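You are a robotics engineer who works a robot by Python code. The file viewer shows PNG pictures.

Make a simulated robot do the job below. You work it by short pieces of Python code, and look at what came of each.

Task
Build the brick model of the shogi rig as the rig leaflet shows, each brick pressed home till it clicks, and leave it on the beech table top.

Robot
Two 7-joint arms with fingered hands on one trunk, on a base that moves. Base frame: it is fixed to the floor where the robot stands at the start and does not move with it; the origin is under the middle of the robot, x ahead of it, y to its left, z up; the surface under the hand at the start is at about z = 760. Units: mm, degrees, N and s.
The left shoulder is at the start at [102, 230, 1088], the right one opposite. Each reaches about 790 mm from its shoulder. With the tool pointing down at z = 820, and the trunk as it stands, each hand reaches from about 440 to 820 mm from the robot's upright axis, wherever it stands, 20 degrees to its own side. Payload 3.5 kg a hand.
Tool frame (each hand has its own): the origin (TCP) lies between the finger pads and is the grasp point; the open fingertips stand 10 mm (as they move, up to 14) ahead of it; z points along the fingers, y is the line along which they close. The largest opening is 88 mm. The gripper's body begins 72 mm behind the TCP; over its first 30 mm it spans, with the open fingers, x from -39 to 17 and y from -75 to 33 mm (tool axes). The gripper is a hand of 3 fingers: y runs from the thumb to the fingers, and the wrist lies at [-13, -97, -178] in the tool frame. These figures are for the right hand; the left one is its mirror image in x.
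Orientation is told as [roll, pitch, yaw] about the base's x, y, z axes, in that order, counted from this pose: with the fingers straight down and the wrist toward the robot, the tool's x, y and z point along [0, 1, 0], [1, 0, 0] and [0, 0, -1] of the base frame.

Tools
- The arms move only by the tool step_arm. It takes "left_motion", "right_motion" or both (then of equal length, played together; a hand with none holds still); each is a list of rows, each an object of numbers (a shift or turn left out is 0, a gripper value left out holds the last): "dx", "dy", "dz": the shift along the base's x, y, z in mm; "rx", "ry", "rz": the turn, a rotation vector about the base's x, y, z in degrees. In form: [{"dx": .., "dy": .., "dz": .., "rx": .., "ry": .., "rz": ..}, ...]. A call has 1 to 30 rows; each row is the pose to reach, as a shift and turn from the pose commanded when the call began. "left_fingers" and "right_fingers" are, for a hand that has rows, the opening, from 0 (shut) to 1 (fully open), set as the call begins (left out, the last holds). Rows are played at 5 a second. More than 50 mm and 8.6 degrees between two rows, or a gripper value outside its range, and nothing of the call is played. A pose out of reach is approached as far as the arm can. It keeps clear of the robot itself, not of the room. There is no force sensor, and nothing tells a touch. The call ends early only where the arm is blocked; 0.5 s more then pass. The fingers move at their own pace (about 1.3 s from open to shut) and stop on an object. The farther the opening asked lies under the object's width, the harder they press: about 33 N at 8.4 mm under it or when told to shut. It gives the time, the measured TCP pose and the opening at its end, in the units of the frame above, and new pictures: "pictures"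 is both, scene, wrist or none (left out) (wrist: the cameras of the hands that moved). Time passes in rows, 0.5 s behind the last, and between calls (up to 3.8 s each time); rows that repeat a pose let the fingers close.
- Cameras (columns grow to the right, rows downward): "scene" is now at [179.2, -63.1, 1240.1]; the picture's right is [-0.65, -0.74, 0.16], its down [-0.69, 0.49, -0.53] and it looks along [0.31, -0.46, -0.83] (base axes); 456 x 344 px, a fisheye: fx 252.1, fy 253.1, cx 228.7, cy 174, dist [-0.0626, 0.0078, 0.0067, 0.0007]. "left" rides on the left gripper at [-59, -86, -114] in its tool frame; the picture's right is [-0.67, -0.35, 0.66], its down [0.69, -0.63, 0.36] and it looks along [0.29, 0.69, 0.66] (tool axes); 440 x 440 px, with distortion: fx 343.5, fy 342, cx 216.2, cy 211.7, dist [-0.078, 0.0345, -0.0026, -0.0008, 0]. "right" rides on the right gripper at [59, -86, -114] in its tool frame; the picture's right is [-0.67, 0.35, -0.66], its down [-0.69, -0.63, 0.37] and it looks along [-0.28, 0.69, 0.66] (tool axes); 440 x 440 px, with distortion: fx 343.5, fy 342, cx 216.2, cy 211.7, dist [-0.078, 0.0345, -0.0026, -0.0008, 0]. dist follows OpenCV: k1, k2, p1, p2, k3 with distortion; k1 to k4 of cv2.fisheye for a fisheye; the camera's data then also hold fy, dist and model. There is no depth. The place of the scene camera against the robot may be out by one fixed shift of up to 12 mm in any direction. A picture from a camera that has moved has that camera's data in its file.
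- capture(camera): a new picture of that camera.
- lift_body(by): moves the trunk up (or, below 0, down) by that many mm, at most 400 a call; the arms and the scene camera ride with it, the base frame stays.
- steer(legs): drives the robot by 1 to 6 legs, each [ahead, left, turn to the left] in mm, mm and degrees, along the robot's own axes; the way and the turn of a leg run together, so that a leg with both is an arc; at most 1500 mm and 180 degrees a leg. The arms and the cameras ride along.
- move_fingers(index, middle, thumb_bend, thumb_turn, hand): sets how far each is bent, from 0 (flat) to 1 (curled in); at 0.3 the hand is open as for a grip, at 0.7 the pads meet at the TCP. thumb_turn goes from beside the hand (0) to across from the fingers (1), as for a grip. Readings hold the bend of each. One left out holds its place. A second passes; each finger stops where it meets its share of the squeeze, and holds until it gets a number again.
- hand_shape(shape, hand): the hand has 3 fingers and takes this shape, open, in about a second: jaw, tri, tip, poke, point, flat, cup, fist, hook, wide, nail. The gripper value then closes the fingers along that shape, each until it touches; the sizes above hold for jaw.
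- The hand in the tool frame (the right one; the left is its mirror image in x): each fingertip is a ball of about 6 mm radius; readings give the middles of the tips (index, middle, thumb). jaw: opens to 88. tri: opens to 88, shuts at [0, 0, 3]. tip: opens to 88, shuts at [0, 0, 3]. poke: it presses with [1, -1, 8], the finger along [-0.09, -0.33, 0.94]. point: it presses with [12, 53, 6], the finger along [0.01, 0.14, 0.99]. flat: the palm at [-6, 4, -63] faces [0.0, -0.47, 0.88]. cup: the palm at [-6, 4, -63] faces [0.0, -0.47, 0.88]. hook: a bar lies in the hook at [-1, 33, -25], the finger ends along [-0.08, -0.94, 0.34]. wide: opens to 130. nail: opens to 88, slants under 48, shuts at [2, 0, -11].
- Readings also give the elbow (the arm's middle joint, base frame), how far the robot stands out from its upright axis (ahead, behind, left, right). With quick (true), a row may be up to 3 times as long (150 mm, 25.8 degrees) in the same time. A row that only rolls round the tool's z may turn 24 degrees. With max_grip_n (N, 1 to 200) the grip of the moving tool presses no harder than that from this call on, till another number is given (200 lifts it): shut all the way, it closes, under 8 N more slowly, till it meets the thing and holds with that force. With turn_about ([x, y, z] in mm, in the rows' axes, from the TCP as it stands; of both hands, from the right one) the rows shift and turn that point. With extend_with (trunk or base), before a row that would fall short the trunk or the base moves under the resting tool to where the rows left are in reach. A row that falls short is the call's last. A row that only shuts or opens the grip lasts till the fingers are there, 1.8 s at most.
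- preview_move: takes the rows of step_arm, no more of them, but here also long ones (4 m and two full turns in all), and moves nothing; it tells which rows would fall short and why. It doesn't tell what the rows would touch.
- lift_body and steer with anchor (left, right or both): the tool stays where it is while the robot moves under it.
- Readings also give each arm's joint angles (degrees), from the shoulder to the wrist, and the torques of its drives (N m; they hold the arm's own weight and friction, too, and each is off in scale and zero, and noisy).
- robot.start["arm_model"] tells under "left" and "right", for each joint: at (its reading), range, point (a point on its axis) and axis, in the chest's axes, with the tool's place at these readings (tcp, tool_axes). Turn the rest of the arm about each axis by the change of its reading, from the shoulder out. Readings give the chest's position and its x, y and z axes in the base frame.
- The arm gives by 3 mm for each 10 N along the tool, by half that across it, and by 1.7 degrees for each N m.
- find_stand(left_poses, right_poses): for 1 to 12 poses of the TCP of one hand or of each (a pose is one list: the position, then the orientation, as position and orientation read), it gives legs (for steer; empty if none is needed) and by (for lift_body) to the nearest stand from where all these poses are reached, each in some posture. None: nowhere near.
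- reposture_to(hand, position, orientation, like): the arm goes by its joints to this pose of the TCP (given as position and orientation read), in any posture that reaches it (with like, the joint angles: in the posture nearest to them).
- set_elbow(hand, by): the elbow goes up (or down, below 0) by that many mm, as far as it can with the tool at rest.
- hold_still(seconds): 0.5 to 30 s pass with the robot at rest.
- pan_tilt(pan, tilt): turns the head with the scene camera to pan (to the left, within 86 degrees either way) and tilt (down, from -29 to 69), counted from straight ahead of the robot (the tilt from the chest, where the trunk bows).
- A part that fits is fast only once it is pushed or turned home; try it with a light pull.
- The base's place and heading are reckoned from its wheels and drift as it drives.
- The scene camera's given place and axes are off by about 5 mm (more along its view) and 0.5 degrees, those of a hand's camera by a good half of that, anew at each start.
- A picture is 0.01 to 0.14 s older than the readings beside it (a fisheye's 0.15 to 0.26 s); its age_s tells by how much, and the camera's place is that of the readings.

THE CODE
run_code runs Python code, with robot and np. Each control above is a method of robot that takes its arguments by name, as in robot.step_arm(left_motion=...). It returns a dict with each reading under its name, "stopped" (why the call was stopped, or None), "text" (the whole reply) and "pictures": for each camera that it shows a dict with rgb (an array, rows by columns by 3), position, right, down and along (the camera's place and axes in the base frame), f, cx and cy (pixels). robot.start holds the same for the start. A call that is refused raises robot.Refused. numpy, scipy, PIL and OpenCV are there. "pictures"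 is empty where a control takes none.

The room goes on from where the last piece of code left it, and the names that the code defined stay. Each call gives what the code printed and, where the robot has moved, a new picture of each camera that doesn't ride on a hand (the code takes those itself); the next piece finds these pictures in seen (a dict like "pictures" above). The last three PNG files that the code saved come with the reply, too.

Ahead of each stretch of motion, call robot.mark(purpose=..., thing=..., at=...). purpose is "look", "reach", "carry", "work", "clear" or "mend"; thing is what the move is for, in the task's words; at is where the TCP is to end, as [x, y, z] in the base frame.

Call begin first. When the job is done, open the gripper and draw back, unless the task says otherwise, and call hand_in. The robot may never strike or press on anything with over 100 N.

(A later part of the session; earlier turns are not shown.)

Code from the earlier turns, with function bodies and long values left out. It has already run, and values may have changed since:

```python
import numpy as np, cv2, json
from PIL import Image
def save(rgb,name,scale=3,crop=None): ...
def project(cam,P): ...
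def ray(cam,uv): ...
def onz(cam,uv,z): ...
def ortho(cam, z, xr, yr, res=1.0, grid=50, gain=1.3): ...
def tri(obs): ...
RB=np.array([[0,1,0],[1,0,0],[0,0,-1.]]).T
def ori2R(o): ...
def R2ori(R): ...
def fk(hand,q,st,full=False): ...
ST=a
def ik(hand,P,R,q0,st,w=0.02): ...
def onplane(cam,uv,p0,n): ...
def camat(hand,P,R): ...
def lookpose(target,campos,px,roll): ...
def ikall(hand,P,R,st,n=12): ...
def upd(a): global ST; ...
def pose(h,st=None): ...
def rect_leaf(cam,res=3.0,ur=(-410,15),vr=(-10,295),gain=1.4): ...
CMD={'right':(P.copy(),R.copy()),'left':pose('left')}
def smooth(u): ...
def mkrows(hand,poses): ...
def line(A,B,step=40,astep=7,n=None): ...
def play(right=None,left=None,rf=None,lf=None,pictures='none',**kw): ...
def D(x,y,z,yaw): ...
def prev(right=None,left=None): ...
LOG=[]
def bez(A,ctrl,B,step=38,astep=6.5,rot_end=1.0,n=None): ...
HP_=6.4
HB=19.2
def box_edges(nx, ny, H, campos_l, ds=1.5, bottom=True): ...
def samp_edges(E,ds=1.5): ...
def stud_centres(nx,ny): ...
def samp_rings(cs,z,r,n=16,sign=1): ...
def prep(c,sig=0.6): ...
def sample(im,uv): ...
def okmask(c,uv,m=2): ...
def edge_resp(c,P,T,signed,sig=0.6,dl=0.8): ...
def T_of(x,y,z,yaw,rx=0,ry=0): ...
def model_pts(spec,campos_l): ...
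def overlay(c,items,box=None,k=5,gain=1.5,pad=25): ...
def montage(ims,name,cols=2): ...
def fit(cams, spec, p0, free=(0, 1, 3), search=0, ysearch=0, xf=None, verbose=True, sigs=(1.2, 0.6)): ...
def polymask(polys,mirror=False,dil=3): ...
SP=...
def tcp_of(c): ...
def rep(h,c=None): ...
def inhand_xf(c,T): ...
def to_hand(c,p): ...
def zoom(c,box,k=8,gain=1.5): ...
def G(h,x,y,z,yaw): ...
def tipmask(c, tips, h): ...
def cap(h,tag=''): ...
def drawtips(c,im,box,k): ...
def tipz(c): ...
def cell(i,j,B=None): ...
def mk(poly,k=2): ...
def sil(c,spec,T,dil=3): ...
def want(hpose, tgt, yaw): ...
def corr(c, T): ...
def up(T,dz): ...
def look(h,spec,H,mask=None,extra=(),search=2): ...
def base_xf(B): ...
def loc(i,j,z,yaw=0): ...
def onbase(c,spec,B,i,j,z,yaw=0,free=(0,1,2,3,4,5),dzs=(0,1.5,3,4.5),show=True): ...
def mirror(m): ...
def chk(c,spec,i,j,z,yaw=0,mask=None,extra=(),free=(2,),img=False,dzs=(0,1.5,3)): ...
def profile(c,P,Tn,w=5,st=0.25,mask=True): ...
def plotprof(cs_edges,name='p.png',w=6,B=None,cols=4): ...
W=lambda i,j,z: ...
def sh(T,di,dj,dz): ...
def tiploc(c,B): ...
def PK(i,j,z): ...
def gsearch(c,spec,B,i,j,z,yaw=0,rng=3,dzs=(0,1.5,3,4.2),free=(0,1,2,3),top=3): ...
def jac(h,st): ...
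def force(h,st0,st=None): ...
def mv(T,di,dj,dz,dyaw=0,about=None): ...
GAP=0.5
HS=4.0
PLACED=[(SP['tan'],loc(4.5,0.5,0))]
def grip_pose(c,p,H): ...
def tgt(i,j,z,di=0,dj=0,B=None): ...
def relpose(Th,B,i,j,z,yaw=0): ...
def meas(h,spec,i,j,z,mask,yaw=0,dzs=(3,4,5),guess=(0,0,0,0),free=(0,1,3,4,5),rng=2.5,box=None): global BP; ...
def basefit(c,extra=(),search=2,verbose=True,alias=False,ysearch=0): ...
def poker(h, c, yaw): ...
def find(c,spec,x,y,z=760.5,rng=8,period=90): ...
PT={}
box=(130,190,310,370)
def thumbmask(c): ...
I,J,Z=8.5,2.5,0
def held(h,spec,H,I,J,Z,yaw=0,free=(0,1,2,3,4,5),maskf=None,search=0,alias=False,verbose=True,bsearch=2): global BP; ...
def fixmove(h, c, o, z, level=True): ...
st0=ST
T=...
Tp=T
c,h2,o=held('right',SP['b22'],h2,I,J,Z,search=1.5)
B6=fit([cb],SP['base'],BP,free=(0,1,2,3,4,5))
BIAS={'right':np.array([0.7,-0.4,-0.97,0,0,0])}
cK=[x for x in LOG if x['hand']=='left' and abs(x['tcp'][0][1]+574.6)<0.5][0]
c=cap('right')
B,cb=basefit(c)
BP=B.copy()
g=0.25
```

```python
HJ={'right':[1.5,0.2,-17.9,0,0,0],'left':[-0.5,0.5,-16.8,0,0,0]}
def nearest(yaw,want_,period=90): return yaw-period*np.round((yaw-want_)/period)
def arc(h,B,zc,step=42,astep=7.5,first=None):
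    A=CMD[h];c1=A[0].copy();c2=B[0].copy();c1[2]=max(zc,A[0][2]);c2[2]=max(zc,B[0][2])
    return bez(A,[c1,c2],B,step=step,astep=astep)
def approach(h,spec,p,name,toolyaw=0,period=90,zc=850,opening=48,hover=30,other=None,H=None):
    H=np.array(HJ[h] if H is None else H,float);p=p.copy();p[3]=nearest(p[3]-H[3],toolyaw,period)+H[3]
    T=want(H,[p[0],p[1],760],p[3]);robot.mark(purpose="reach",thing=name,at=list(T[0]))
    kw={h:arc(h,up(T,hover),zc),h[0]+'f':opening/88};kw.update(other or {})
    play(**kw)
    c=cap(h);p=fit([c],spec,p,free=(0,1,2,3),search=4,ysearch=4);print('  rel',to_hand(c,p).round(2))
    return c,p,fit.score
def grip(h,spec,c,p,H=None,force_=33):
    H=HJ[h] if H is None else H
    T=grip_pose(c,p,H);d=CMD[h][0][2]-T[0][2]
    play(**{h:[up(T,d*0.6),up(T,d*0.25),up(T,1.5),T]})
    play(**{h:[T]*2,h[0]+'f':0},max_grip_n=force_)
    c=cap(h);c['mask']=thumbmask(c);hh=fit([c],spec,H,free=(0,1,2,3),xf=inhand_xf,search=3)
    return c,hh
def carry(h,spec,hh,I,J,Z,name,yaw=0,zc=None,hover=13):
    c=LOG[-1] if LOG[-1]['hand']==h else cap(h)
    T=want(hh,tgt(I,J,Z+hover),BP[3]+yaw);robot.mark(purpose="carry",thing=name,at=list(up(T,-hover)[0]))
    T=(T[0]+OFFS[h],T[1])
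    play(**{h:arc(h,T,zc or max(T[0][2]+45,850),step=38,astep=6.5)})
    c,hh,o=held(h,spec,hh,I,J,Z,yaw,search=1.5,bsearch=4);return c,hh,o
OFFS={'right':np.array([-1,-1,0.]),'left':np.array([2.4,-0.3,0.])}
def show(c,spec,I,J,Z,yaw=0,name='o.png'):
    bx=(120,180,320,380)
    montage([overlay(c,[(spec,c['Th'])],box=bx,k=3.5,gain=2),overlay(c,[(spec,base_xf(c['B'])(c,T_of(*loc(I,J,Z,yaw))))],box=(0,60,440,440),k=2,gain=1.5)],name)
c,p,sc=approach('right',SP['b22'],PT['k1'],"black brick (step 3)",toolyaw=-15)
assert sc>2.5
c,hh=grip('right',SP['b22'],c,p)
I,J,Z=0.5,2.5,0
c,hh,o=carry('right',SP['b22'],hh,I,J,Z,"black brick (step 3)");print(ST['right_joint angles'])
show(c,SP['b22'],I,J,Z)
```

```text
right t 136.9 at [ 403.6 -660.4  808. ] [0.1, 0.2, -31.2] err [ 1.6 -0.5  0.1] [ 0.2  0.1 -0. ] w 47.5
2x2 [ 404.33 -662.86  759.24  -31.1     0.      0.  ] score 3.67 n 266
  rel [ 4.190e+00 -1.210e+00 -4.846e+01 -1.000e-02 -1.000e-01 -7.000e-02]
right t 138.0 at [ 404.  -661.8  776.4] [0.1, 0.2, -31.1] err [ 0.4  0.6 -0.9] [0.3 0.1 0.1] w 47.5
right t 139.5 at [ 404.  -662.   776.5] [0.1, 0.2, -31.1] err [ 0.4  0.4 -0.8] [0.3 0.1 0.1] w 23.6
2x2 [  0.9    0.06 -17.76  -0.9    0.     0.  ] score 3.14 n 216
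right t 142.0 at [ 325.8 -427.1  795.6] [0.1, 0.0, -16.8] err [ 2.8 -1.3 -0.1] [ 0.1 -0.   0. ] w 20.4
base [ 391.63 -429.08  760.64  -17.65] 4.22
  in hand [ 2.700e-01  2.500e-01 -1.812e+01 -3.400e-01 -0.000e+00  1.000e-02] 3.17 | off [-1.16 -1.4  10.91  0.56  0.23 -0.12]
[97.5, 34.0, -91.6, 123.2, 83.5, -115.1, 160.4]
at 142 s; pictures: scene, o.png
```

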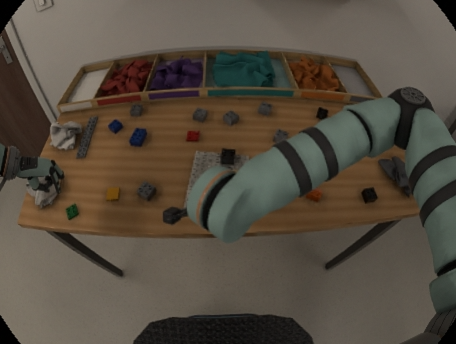

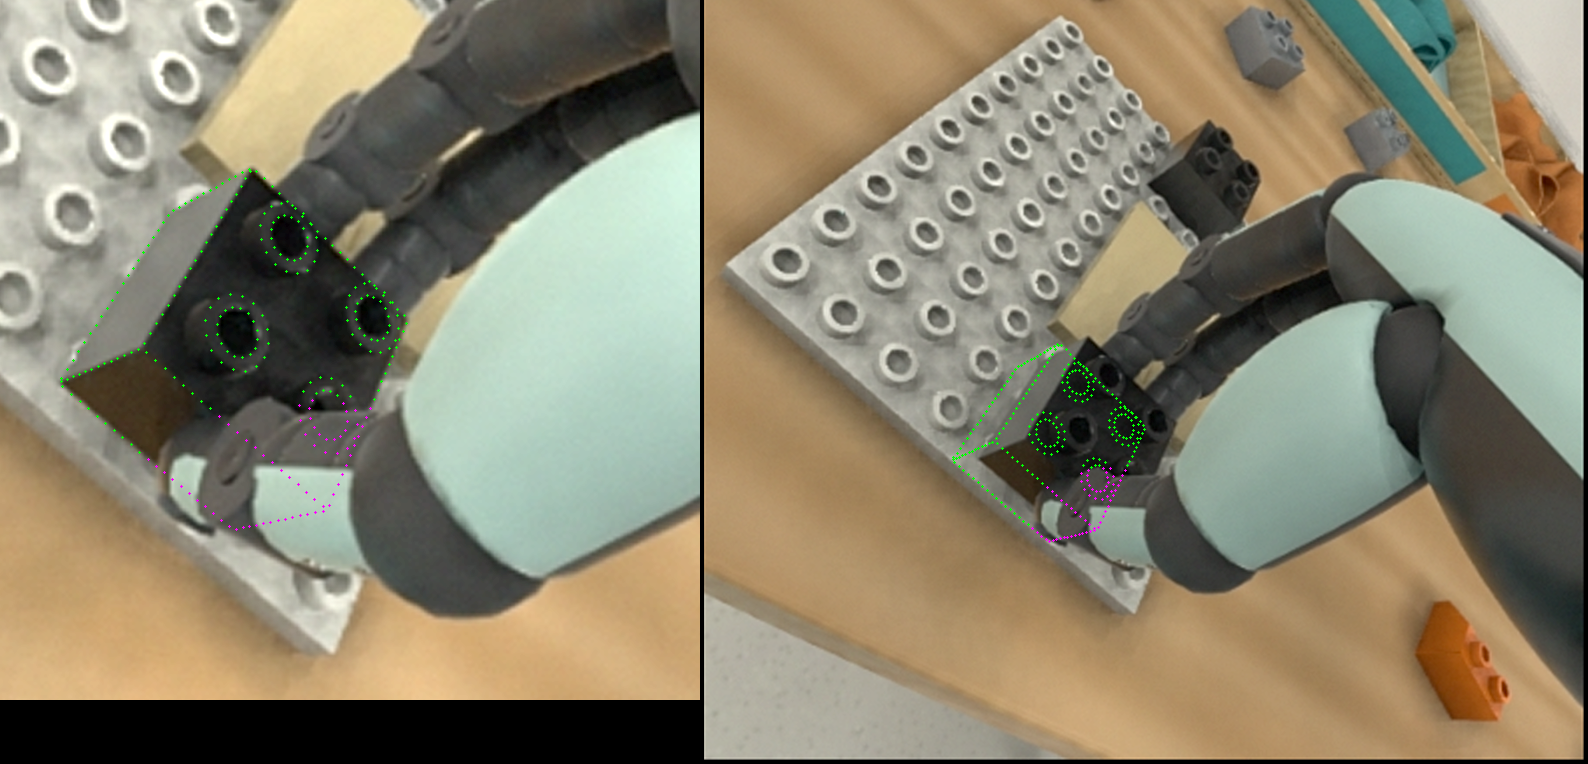

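```python
def debias(h,c,o):
    F=tcp_of(c)[1]@RB.T;b=T_of(*c['B'])[1].T@F@BIAS[h][:3];o=o.copy();o[:3]-=b;return o
def insert(h,spec,c,hh,o,I,J,Z,name,yaw=0,push=10,tol=0.55,pull=2.5):
    P=lambda path,**k:play(**{h:path},**k)
    o=debias(h,c,o);T=fixmove(h,c,o,5.0,level=False);d=CMD[h][0][2]-T[0][2]
    P([up(T,d*0.45),up(T,0.8),T]);st0=ST
    robot.mark(purpose="work",thing=name,at=list(up(T,-5)[0]))
    for k in range(5):
        c,hh,o=held(h,spec,hh,I,J,Z,yaw,verbose=False);o=debias(h,c,o);print('   true off',o.round(2))
        e=max(abs(o[0]),abs(o[1]))+abs(np.radians(o[3]))*8*max(spec['nx'],spec['ny'])*0.5
        if e<tol+0.15 or (o[2]<2.2 and e<1.0):break
        T=fixmove(h,c,o,4.6 if k<1 else 3.2,level=False)
        if o[2]<4.3 and k>=1:T=fixmove(h,c,o,o[2]-0.4,level=False)
        P([up(T,0.9),T])
    else:
        print('NOT ALIGNED');return c,hh,o,None
    T=fixmove(h,c,o*[0.5,0.5,1,0.5,1,1],0,level=False)
    P([up(T,z) for z in (3,1,-2,-6,-push)])
    c,hh,o=held(h,spec,hh,I,J,Z,yaw,search=1.5,verbose=False);o=debias(h,c,o);print('   pressed',o.round(2),'F',force(h,st0))
    if o[2]>1.0:
        P([up(T,-3),up(T,3)]);print('NOT DOWN');return c,hh,o,None
    zb=BP[2]
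    P([up(T,z) for z in (-4,0.5,pull)])
    c,hh,o=held(h,spec,hh,I,J,Z,yaw,search=1.5,verbose=False)
    cb=basefit(c,[(spec,c['Th'])],verbose=False)[1];B6=fit([cb],SP['base'],BP,free=(0,1,2,3,4,5),verbose=False);o6=debias(h,c,relpose(c['Th'],B6,I,J,Z,yaw))
    print('   pulled',o6.round(2),'base',B6.round(2),'was z',zb.round(2))
    if o6[2]>0.8: print('CAME LOOSE');return c,hh,o6,None
    BP[2]=760.0
    return c,hh,o6,T
def release(h,spec,T,I,J,Z,name,yaw=0,opening=46,rise=26):
    robot.mark(purpose="clear",thing=name,at=list(T[0]+[0,0,rise]))
    play(**{h:[up(T,-1.0)]})
    play(**{h:[up(T,-1.0),up(T,2),up(T,rise*0.45),up(T,rise)],h[0]+'f':opening/88})
    PLACED.append((spec,loc(I,J,Z,yaw)))
c,hh,o,T=insert('right',SP['b22'],c,hh,o,I,J,Z,"black brick (step 3)")
show(c,SP['b22'],I,J,Z)
```

```text
right t 143.0 at [ 325.8 -424.8  789.4] [0.2, 0.0, -17.1] err [0.8 0.5 0.6] [ 0.2 -0.1  0.3] w 20.4
  in hand [  0.29   0.25 -18.18  -0.39   0.07   0.06] 3.01 | off [-0.21 -0.39  4.13  0.04  0.22 -0.03]
   true off [-0.92  0.01  5.1   0.04  0.22 -0.03]
right t 143.6 at [ 326.1 -424.   788. ] [0.2, 0.0, -17.1] err [ 0.2  1.6 -0.3] [ 0.2 -0.1  0.3] w 20.4
  in hand [  0.3    0.23 -18.21  -0.32   0.07   0.09] 3.01 | off [ 0.46  0.09  3.59  0.11  0.15 -0.07]
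   true off [-0.25  0.49  4.55  0.11  0.15 -0.07]
right t 144.9 at [ 327.1 -424.9  781.7] [0.1, -0.4, -17.1] err [1.1 1.  7.9] [-0.  -0.4  0.4] w 20.7
  in hand [  0.35   0.14 -16.77  -0.56  -0.13   0.32] 2.95 | off [ 0.89 -0.46 -1.36  0.01  0.18 -0.15]
   pressed [ 0.18 -0.08 -0.4   0.01  0.18 -0.15] F [  1.4  -0.5 -23.6]
right t 145.9 at [ 326.5 -425.8  785. ] [0.1, 0.0, -17.1] err [ 0.5  0.1 -1.3] [ 0.1 -0.   0.4] w 20.2
  in hand [  0.1    0.15 -18.13  -0.48  -0.07   0.75] 3.08 | off [-0.76 -0.42  1.19  0.    0.04  0.69]
alias [((0, 0), np.float64(3.74)), ((1, 0), np.float64(3.37)), ((-1, 0), np.float64(3.07))]
   pulled [-0.16 -0.06  0.16 -0.    0.03  0.01] base [ 3.9228e+02 -4.2897e+02  7.6042e+02 -1.7680e+01  2.1000e-01  6.4000e-01] was z 759.3
at 146 s; pictures: scene, o.png
```

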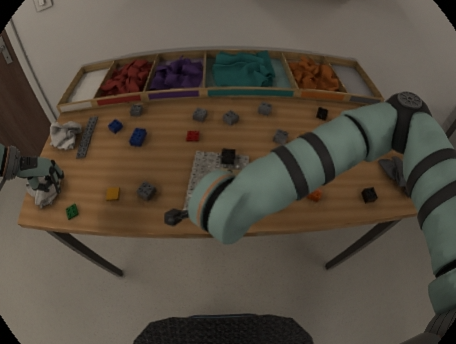

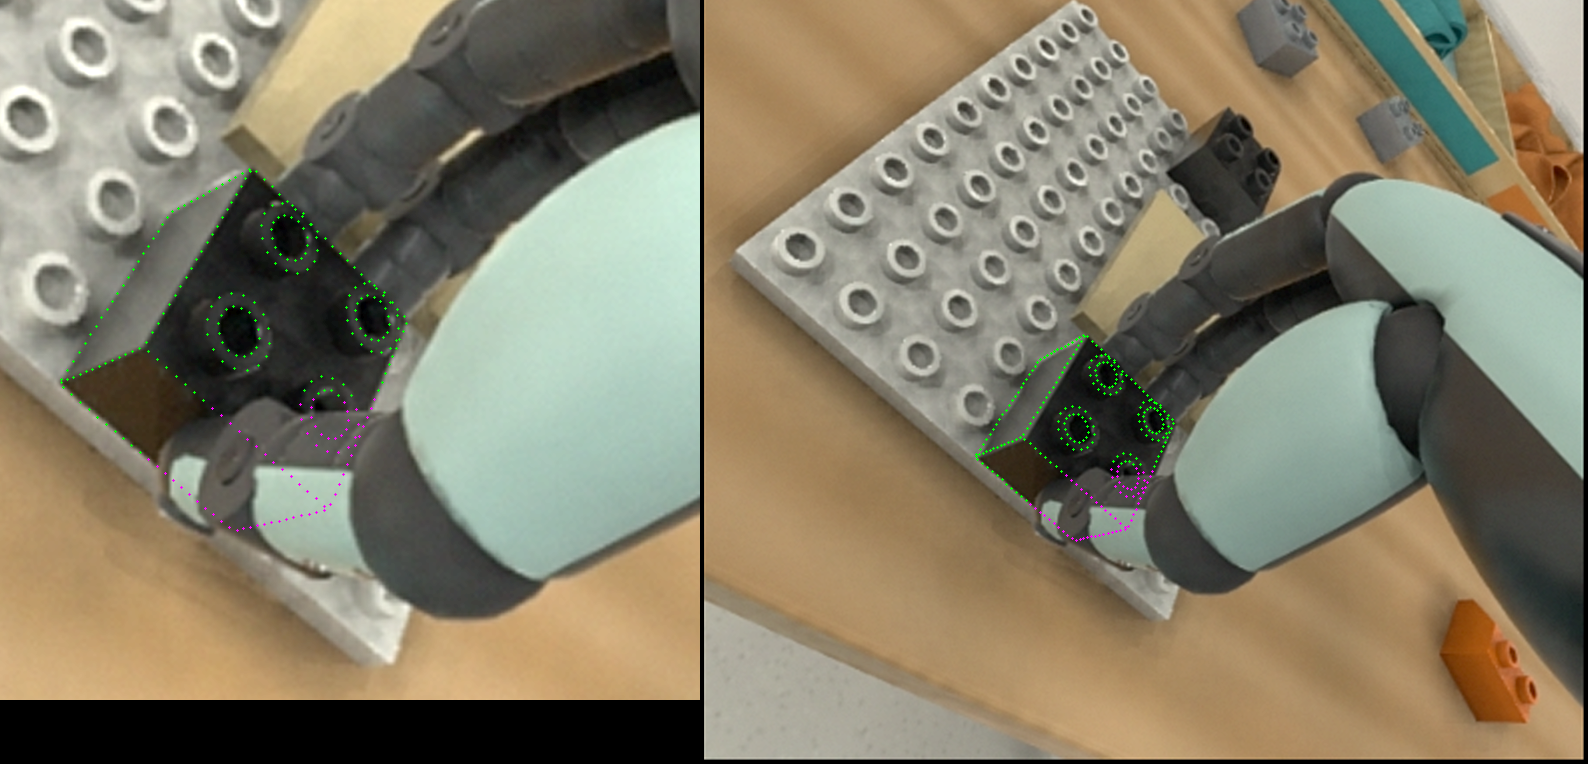

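```python
release('right',SP['b22'],T,I,J,Z,"black brick (step 3)",opening=42)
c,p,sc=approach('right',SP['b22'],PT['k3'],"black brick (step 3)",toolyaw=60,zc=860)
assert sc>2.5
c,hh=grip('right',SP['b22'],c,p)
I,J,Z=4.5,6.5,0
c,hh,o=carry('right',SP['b22'],hh,I,J,Z,"black brick (step 3)",yaw=90,zc=870);print(ST['right_joint angles'])
show(c,SP['b22'],I,J,Z)
```

```text
right t 146.4 at [ 327.5 -427.   782.9] [0.1, -0.1, -17.1] err [ 1.5 -1.1  0.1] [ 0.1 -0.1  0.4] w 20.2
right t 148.6 at [ 325.7 -425.8  809.8] [0.1, 0.0, -17.1] err [-0.3  0.1  0. ] [ 0.1 -0.   0.4] w 41.8
right t 151.7 at [ 552.2 -757.5  823.3] [0.3, 0.0, 50.5] err [-8.6 16.1 15.4] [ 0.2  0.2 -4.6] w 46.3
2x2 [ 563.59 -772.72  757.86   54.68    0.      0.  ] score 3.43 n 195
  rel [ -3.44 -18.15 -65.07   4.07  -0.29   0.22]
right t 152.2 at [ 553.1 -758.2  824.3] [0.2, 0.3, 50.6] err [-18.7  30.5  63.7] [ 0.2  0.4 -8.6] w 46.3
right t 154.6 at [ 553.  -758.4  824.4] [0.2, 0.4, 50.6] err [-18.8  30.3  63.8] [ 0.1  0.5 -8.6] w 0.2
2x2 [  7.83  -3.06 -31.07   4.22   0.     0.  ] score 1.14 n 218
right t 158.3 at [ 379.9 -360.9  875.7] [0.4, -0.2, 59.5] err [-21.5  29.9  65.2] [ 0.4  0.3 -8.6] w 0.2
base [ 392.61 -426.19  760.76  -17.68] 4.76
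  in hand [  8.18  -4.55 -29.25  -1.74   2.06   0.41] 0.47 | off [-26.47  19.    79.68 -14.56   0.4    2.58]
[97.6, 42.1, -76.3, 106.5, 92.8, -58.5, 36.9]
at 158 s; pictures: scene, o.png
```

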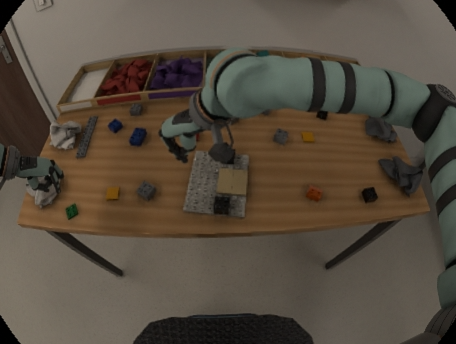

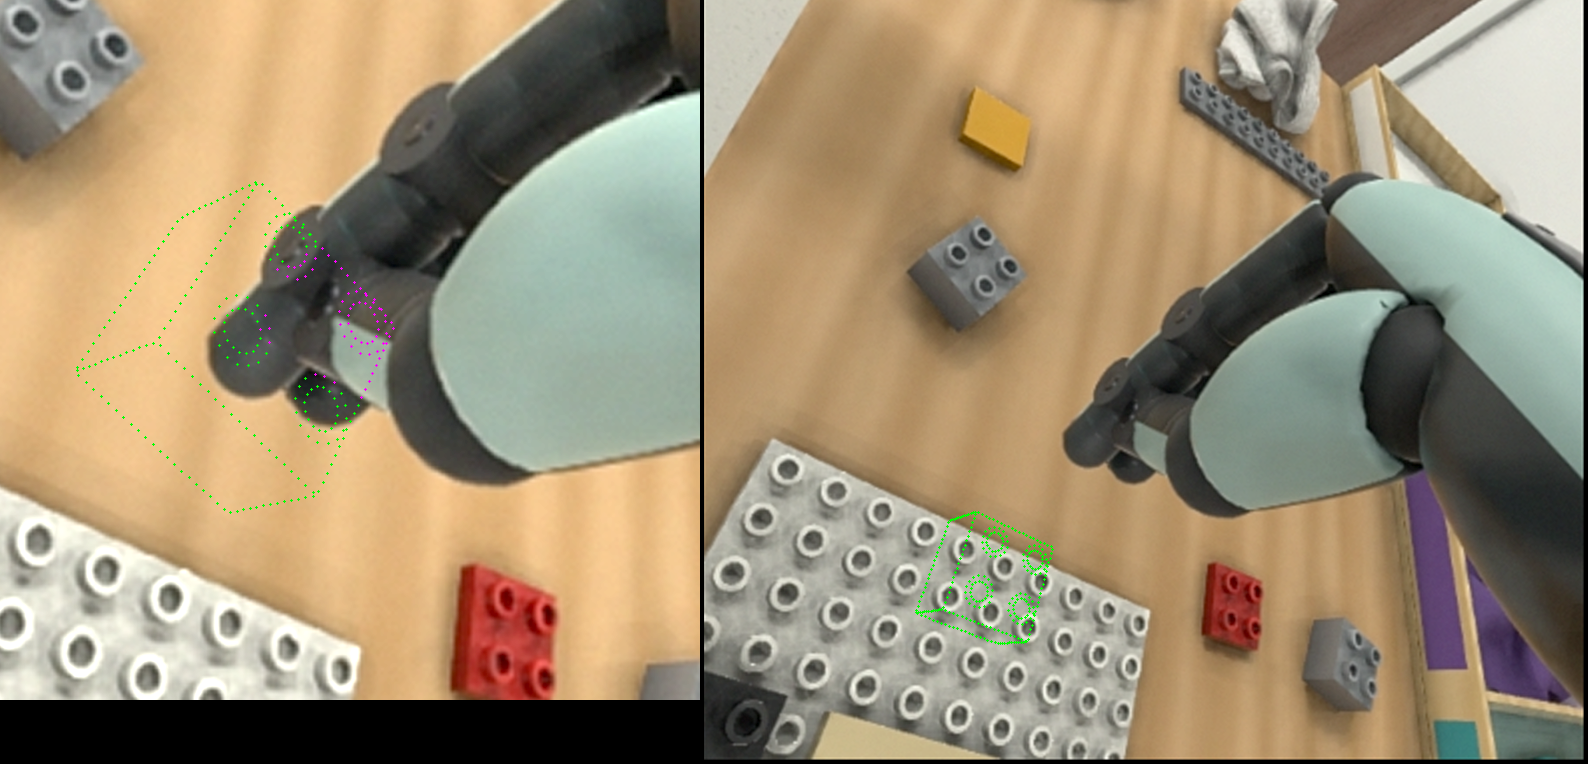

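```python
_play0=play
def reachable(right=None,left=None,quiet=False):
    args={};n=max(len(right or []),len(left or []))
    for h,p in(('right',right),('left',left)):
        if p: args[h+'_motion']=mkrows(h,list(p)+[p[-1]]*(n-len(p)))
    t=robot.preview_move(**args)['text'];ok=t.startswith('every row is in reach')
    if not ok and not quiet:print(t)
    return ok
def play(right=None,left=None,**kw):
    far=any(p and np.linalg.norm(p[-1][0]-CMD[h][0])>25 for h,p in(('right',right),('left',left)))
    if far and 'extend_with' not in kw and not reachable(right,left): raise RuntimeError('out of reach, nothing moved')
    a=_play0(right=right,left=left,**kw)
    for h,p in(('right',right),('left',left)):
        if p:
            e=pose(h)[0]-CMD[h][0]
            if a.get('stopped') or np.linalg.norm(e[:2])>8 or e[2]<-6 or e[2]>24:
                print(a['text']);CMD[h]=(pose(h)[0]+OFFS[h]*0.5,pose(h)[1]);raise RuntimeError('fell short')
    return a
_grip0=grip
def grip(h,spec,c,p,**k):
    c,hh=_grip0(h,spec,c,p,**k)
    assert ST[h+'_grip_width']>15 and fit.score>2.0,'no grip'
    return c,hh
Pm,Rm=tcp_of(c);CMD['right']=(Pm+OFFS['right'],Rm)
p=PT['k3']
for yw in(-35,55):print(yw,reachable(right=[D(p[0],p[1],830,yw),D(p[0],p[1],777,yw),D(407,-381,800,-18),D(407,-381,780,-18)]))
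print(reachable(right=[D(288,-785,830,0),D(288,-785,777,0)]))
```

```text
-35 True
right hand would fall short: row 1, 2 (row 1: the arm is stretched; short by 33.0 mm and 0.0 degrees; another posture of the arm reaches the last pose; with extend_with the robot looks for a place from which the rows are in reach)
right fingertips at the last pose, as now bent (base frame): [[402.0, -374.0, 779.0], [405.0, -389.0, 776.0], [413.0, -383.0, 780.0]]
55 False
True
at 158 s; pictures: scene
```

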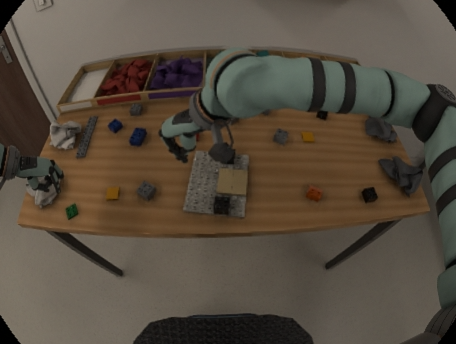

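```python
c,p,sc=approach('right',SP['b22'],PT['k3'],"black brick (step 3)",toolyaw=-30,zc=860)
assert sc>2.5
c,hh=grip('right',SP['b22'],c,p)
I,J,Z=4.5,6.5,0
c,hh,o=carry('right',SP['b22'],hh,I,J,Z,"black brick (step 3)",yaw=0,zc=875);print(ST['right_joint angles'])
show(c,SP['b22'],I,J,Z)
```

```text
right t 162.6 at [ 563.  -771.8  806.2] [-0.1, -0.1, -34.3] err [ 2.9 -0.2 -1.7] [-0.1 -0.   0.6] w 46.4
2x2 [ 560.73 -774.64  757.39  -34.99    0.      0.  ] score 3.54 n 263
  rel [ 1.760e+00 -2.180e+00 -4.741e+01 -4.500e-01  6.000e-02  2.000e-02]
right t 163.6 at [ 560.6 -773.2  777.6] [-0.3, 0.1, -35.1] err [ 1.6  0.5 -0.8] [-0.2  0.3  0.2] w 46.4
right t 165.1 at [ 560.5 -773.2  777.7] [-0.3, 0.1, -35.1] err [ 1.5  0.5 -0.7] [-0.2  0.3  0.2] w 23.1
2x2 [  1.4    0.42 -17.24  -1.93   0.     0.  ] score 3.19 n 220
right t 169.5 at [ 404.8 -380.2  797.4] [-0.2, 0.1, -15.6] err [0.1 1.3 0. ] [-0.2  0.2  0.1] w 20.2
base [ 392.13 -429.89  758.94  -17.65] 4.05
  in hand [  0.92   0.11 -17.85  -0.88  -0.53   0.33] 3.33 | off [-1.42  1.83 12.49  1.23 -0.65  0.32]
[101.5, 25.8, -90.9, 101.2, 81.1, -101.2, 142.2]
at 170 s; pictures: scene, o.png
```

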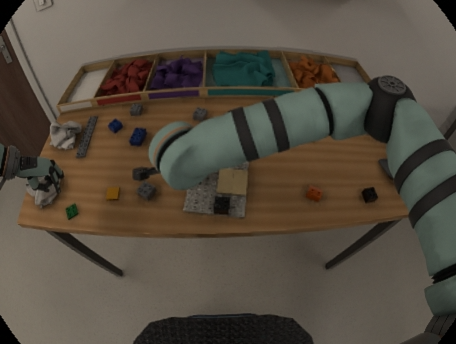

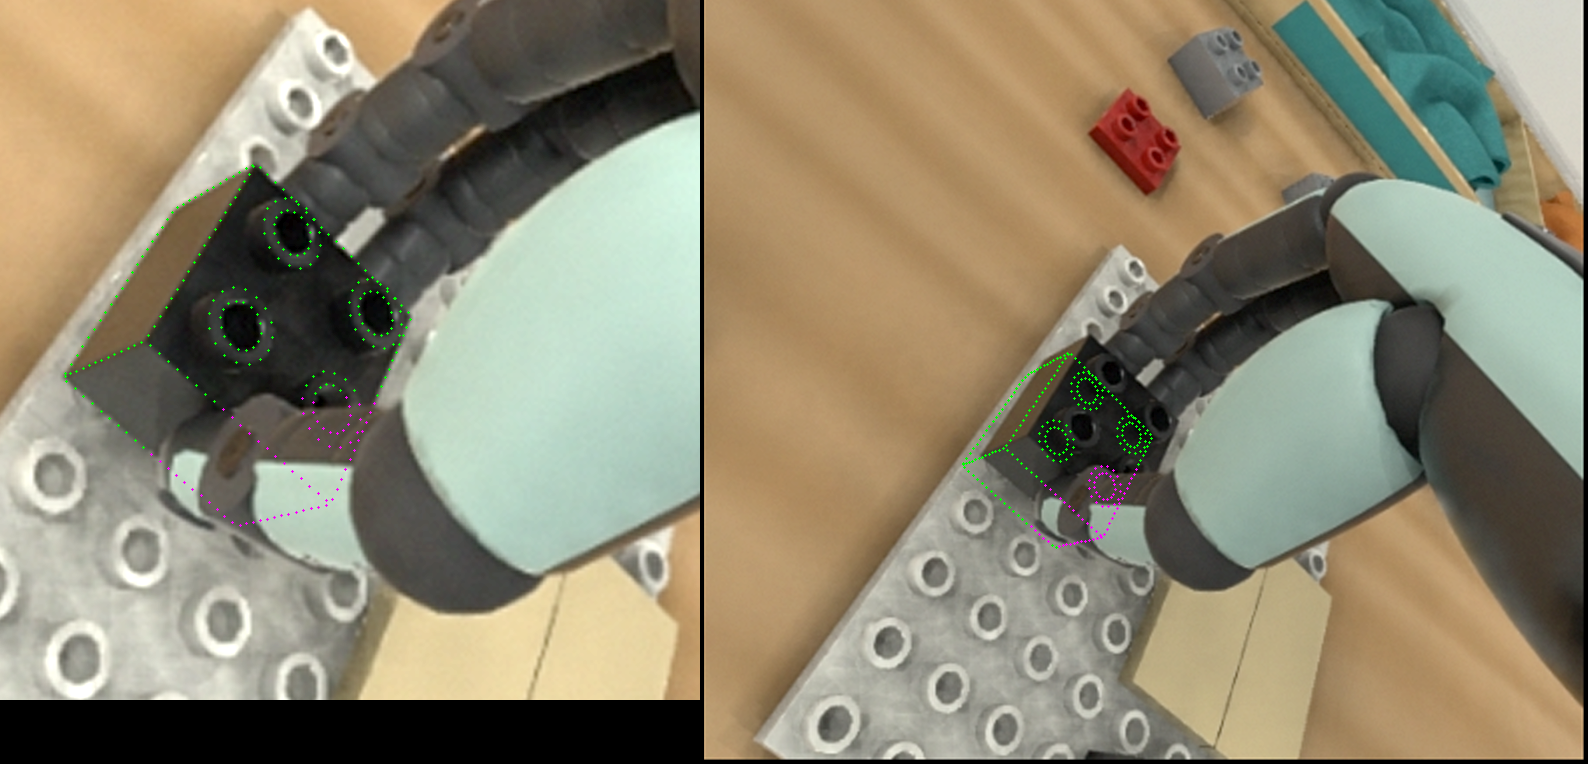

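```python
c,hh,o,T=insert('right',SP['b22'],c,hh,o,I,J,Z,"black brick (step 3)")
show(c,SP['b22'],I,J,Z)
# model of the slope brick: x runs downhill, studs on the -x row
def slopeE(cp):
    a_=16-GAP/2;H=HB;lip=LIP
    V=lambda x,y,z:(x,y,z);E=[]
    E+=[(V(-a_,-a_,H),V(-a_,a_,H)),(V(0,-a_,H),V(0,a_,H))]
    slopevis=(cp[0]-0)*(H-lip)+(cp[2]-H)*a_>0
    for sy in(-1,1):
        E.append((V(-a_,sy*a_,H),V(0,sy*a_,H)))
        sv=cp[1]*sy>a_
        if sv or slopevis:E.append((V(0,sy*a_,H),V(a_,sy*a_,lip)))
        if sv:E.append((V(-a_,sy*a_,0),V(a_,sy*a_,0)))
        if sv or cp[0]<-a_:E.append((V(-a_,sy*a_,0),V(-a_,sy*a_,H)))
    if slopevis:E.append((V(a_,-a_,lip),V(a_,a_,lip)))
    if cp[0]<-a_:E.append((V(-a_,-a_,0),V(-a_,a_,0)))
    if cp[0]>a_:E.append((V(a_,-a_,0),V(a_,a_,0)))
    return E
LIP=3.4
SP['slope']=dict(name='slope',nx=2,ny=2,H=HB,E=slopeE,cs=np.array([[-8.,-8],[-8,8]]))
cO=[x for x in LOG if x['hand']=='left' and abs(x['tcp'][0][2]-794)<0.1][0]
for LIP in(2,3.4,5,6.4):
    PT['or']=fit([cO],SP['slope'],[322,-632,760.5,-38],free=(0,1,3),search=6,ysearch=8)
```

```text
right t 170.4 at [ 405.2 -384.4  786.2] [-0.3, 0.2, -16.9] err [-0.9 -0.2 -2.7] [-0.2  0.3  0.1] w 20.8
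  in hand [  0.98   0.1  -17.89  -0.82  -0.5    0.25] 3.21 | off [ 0.85 -0.55  2.78  0.04 -0.81  0.32]
   true off [ 0.14 -0.15  3.75  0.04 -0.81  0.32]
right t 171.8 at [ 406.2 -384.3  782.1] [-0.1, -0.2, -17.0] err [ 0.2 -0.2  6.9] [-0.2 -0.2 -0. ] w 20.8
  in hand [  0.67  -0.04 -16.33  -1.     0.04   0.32] 3.34 | off [ 0.79 -0.57 -1.21 -0.14  0.   -0.09]
   pressed [ 0.08 -0.18 -0.24 -0.14  0.   -0.09] F [  1.6   2.1 -19.3]
right t 172.8 at [ 407.1 -383.9  785.8] [-0.3, 0.2, -16.9] err [ 1.1  0.2 -1.9] [-0.2  0.3  0.1] w 20.4
alias [((0, 0), np.float64(3.74)), ((-1, 0), np.float64(3.41)), ((1, 0), np.float64(3.23))]
  in hand [  0.78   0.2  -17.81  -0.48   1.     0.4 ] 3.33 | off [ 0.77 -0.41 -0.8  -0.19  0.86  0.47]
alias [((-1, 0), np.float64(2.8)), ((0, 0), np.float64(2.77)), ((-1, -1), np.float64(2.29))]
   pulled [ 0.22 -0.28 -0.26 -0.25 -0.2   0.24] base [ 3.9187e+02 -4.2942e+02  7.6098e+02 -1.7140e+01  1.0900e+00 -9.0000e-02] was z 760.03
slope [ 316.7  -636.03  760.5   -39.11    0.      0.  ] score 2.87 n 210
slope [ 316.68 -636.06  760.5   -39.22    0.      0.  ] score 2.93 n 209
slope [ 316.64 -636.    760.5   -38.86    0.      0.  ] score 3.00 n 208
slope [ 316.48 -635.75  760.5   -39.84    0.      0.  ] score 3.05 n 243
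at 173 s; pictures: scene, o.png
```

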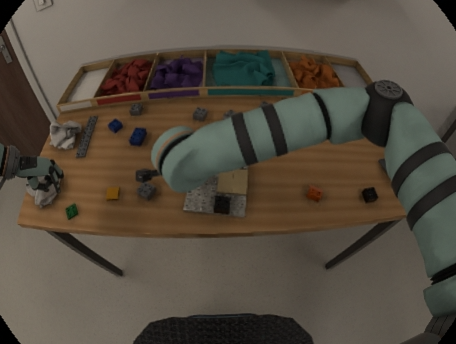

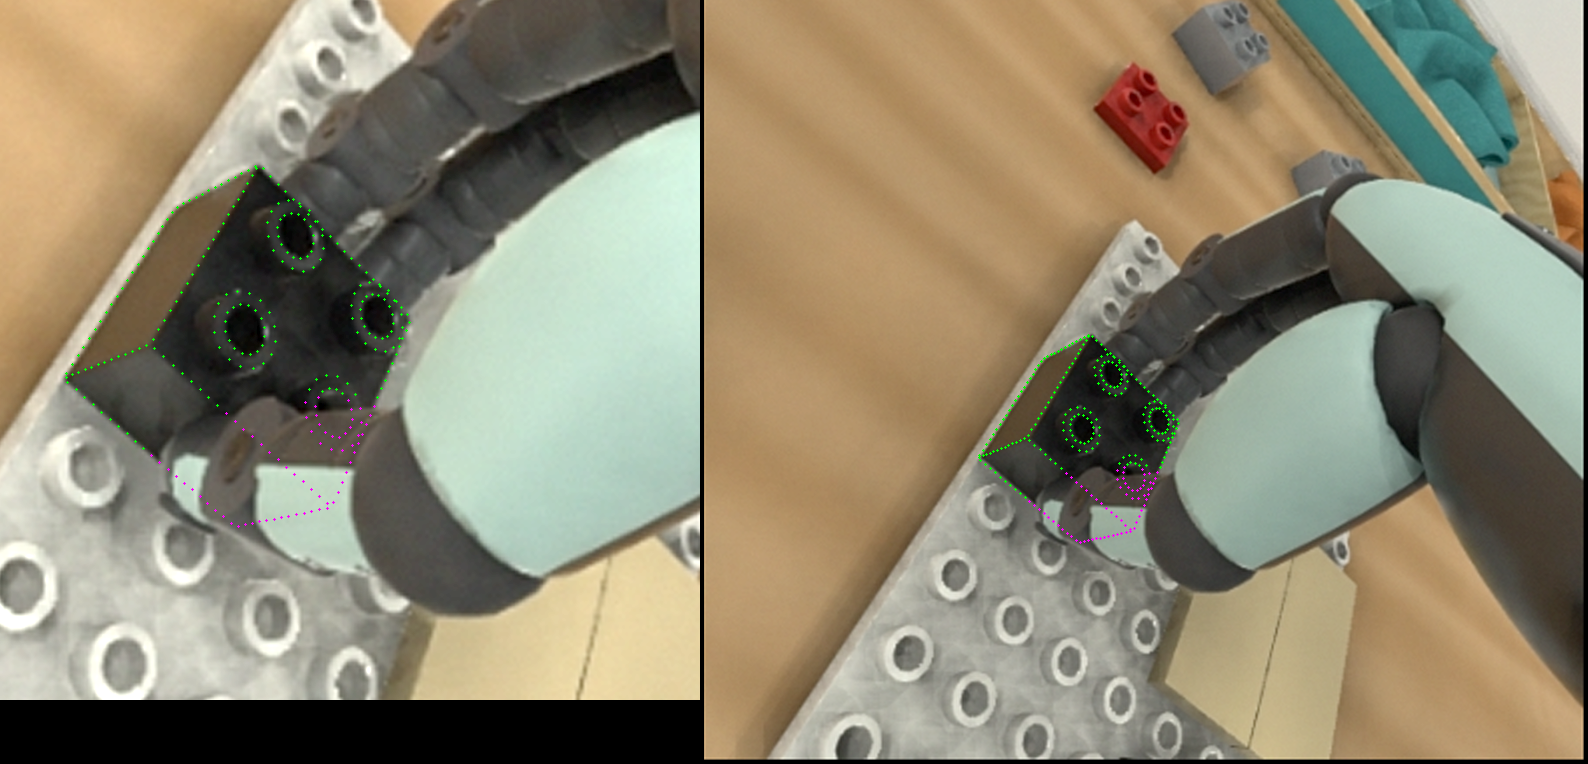

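```python
release('right',SP['b22'],T,I,J,Z,"black brick (step 3)",opening=44)
def occluded(P,cp,boxes):
    occ=np.zeros(len(P),bool);d=P-cp
    for lo,hi in boxes:
        with np.errstate(divide='ignore',invalid='ignore'):
            t1=(lo-cp)/d;t2=(hi-cp)/d
        tn=np.minimum(t1,t2).max(1);tf=np.maximum(t1,t2).min(1);occ|=(tn<tf)&(tn<1)&(tf>0)
    return occ
def part_box(sp,ll,grow=0,studs=False):
    t,R=T_of(*ll);ex=np.abs(R@np.array([sp['nx']*8-GAP/2,sp['ny']*8-GAP/2,0]))+grow
    return np.array([t[0]-ex[0],t[1]-ex[1],t[2]-grow]),np.array([t[0]+ex[0],t[1]+ex[1],t[2]+sp['H']+grow+(HS if studs and sp.get('studs',True) else 0)])
_model_pts=model_pts
def model_pts(spec,cp):
    if not spec.get('comp'):return _model_pts(spec,cp)
    parts=[(SP['base'],[0,0,0,0,0,0])]+PLACED;Ps=[];Ts=[];Ss=[]
    for k,(sp,ll) in enumerate(parts):
        t,R=T_of(*ll);P,Tn,S=_model_pts(dict(sp,ds=2.5 if k else 3,bottom=(k==0)),R.T@(cp-t));P=P@R.T+t;Tn=Tn@R.T
        occ=occluded(P,cp,[part_box(s2,l2,0.6,True) for m,(s2,l2) in enumerate(parts) if m!=k and m>0 and not(l2[2]+s2['H']<=ll[2]+0.01)])
        occ|=occluded(P,cp,[part_box(s2,l2,-0.5) for m,(s2,l2) in enumerate(parts) if m!=k])
        Ps.append(P[~occ]);Ts.append(Tn[~occ]);Ss.append(S[~occ])
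    return np.vstack(Ps),np.vstack(Ts),np.concatenate(Ss)
SP['model']=dict(name='model',comp=True,nx=10,ny=8,H=HP_)
def basefit(c,extra=(),search=2,verbose=True,alias=False,ysearch=0,free=(0,1,2,3)):
    def masked(B):
        cb=dict(c);cb['mask']=c['mask'].copy()
        for sp,TT in extra: cb['mask']|=sil(c,sp,TT if isinstance(TT,tuple) else base_xf(B)(c,T_of(*TT)),4)
        return cb
    B0=BP.copy();B0[4:]=0
    B=fit([masked(B0)],SP['model'],B0,free=free,search=search,ysearch=ysearch,verbose=False);sc=fit.score
    if alias or sc<3.0:
        res=[];Rb=T_of(*B)[1]
        for di in(-1,0,1):
            for dj in(-1,0,1):
                Bq=B.copy();Bq[:3]+=Rb@[16*di,16*dj,0];Bq=fit([masked(Bq)],SP['model'],Bq,free=free,verbose=False,sigs=(0.6,));res.append((fit.score+(0.25 if di==0==dj else 0),Bq,(di,dj)))
        res.sort(key=lambda r:-r[0]);sc,B=res[0][:2];print('alias',[(r[2],round(float(r[0]),2)) for r in res[:3]])
    if verbose:print('base',B.round(2),'%.2f'%sc)
    return B,masked(B)
c=cap('right');BP=np.array([392,-429.4,760,-17.4,0,0]);B,cb=basefit(c);BP=B.copy()
im0=overlay(cb,[(SP['model'],T_of(*B))],box=(0,100,340,440),k=2.5,gain=1.6)
HO=[1.5,-6,-17.0,-90,0,0]
c,p,sc=approach('right',SP['slope'],PT['or'],"orange slope brick (step 4)",toolyaw=51,period=360,zc=865,H=HO)
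for LIP in(3.4,5,6.4,8): fit([c],SP['slope'],p,free=(0,1,2,3))
LIP=6.4
montage([im0,overlay(c,[(SP['slope'],T_of(*p))],k=6,gain=1.6)],'o.png')
```

```text
right t 173.2 at [ 406.5 -384.5  781.9] [-0.3, 0.1, -16.9] err [ 0.5 -0.4 -2.3] [-0.3  0.2  0.1] w 20.4
right t 175.2 at [ 406.4 -383.1  809. ] [-0.3, 0.1, -16.9] err [ 0.4  1.  -2.2] [-0.3  0.2  0.1] w 44.2
base [ 391.1  -428.65  759.75  -18.15    0.      0.  ] 3.84
right t 178.5 at [ 311.5 -632.7  804.2] [-0.1, 0.3, 50.5] err [ 0.6  0.4 -2.8] [-0.3  0.1  0.3] w 47.4
slope [ 319.97 -634.64  758.91  -38.59    0.      0.  ] score 2.53 n 219
  rel [ 5.580e+00 -6.660e+00 -4.503e+01 -8.897e+01  6.000e-02 -2.100e-01]
slope [ 319.76 -634.75  759.28  -38.73    0.      0.  ] score 2.43 n 220
slope [ 319.7  -634.78  759.36  -38.78    0.      0.  ] score 2.50 n 219
slope [ 319.98 -634.64  758.91  -38.59    0.      0.  ] score 2.53 n 219
slope [ 320.23 -634.55  758.49  -38.58    0.      0.  ] score 2.51 n 218
at 179 s; pictures: scene, o.png
```

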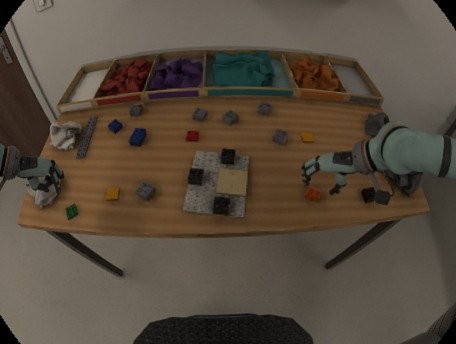

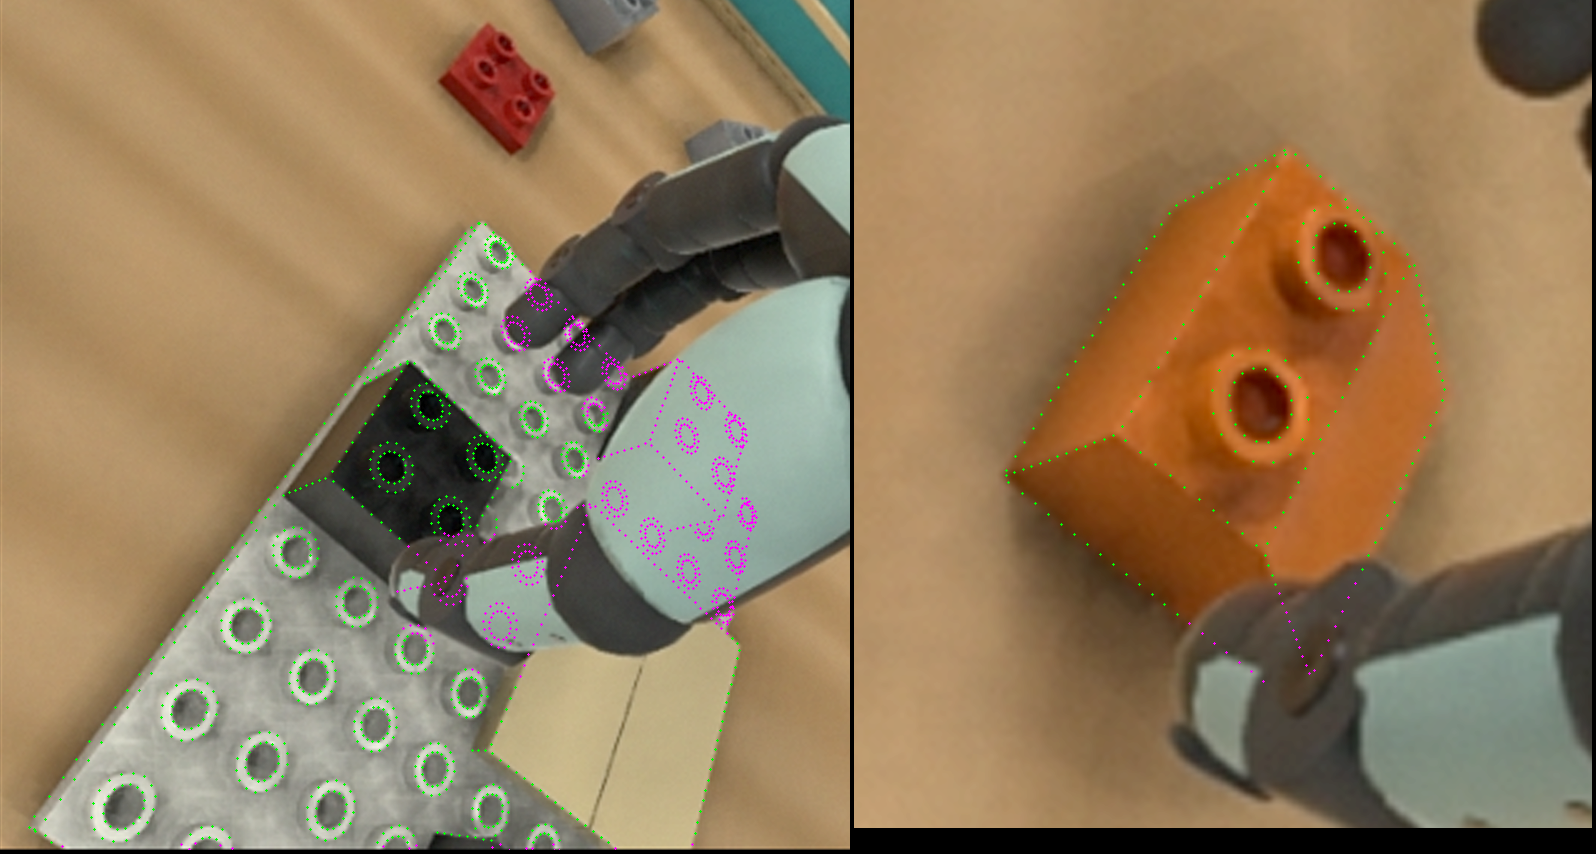

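```python
c,hh=grip('right',SP['slope'],c,p,H=HO);print(ST['right_fingertips'])
I,J,Z=0.5,6.5,0
c,hh,o=carry('right',SP['slope'],hh,I,J,Z,"orange slope brick (step 4)",yaw=0,zc=870);print(ST['right_joint angles'])
cb=basefit(c,[(SP['slope'],c['Th'])])[1]
montage([overlay(c,[(SP['slope'],c['Th'])],box=(120,180,320,380),k=3.5,gain=1.6),overlay(cb,[(SP['model'],T_of(*BP))],box=(60,160,400,440),k=2.8,gain=1.6)],'o.png')
```

```text
right t 179.6 at [ 314.1 -630.4  778.2] [-0.1, -0.5, 51.4] err [ 0.2  0.2 -0.8] [ 0.1 -0.3  0.2] w 47.4
right t 181.1 at [ 315.9 -631.9  776.7] [-0.2, -0.2, 51.4] err [ 2.  -1.3 -2.3] [-0.2 -0.2  0.2] w 21.4
slope [  2.56  -6.36 -18.62 -86.82   0.     0.  ] score 2.97 n 184
[[7.2, 17.4, 3.2], [-8.7, 18.4, 2.8], [-0.1, -20.2, 1.7]]
right t 184.4 at [ 337.1 -362.4  795.4] [-0.1, 0.2, 68.7] err [-0.3  1.8 -2.4] [-0.2 -0.   0. ] w 19.7
base [ 392.07 -428.    759.98  -18.15    0.      0.  ] 3.93
  in hand [ 1.570e+00 -7.380e+00 -1.790e+01 -9.045e+01 -1.260e+00  4.000e-02] 3.13 | off [-0.17 -2.88 10.8  -3.64 -0.08 -1.21]
[95.2, 41.8, -88.2, 110.8, 81.9, -44.9, 30.9]
base [ 392.09 -428.01  759.98  -18.15    0.      0.  ] 3.93
at 184 s; pictures: scene, o.png
```

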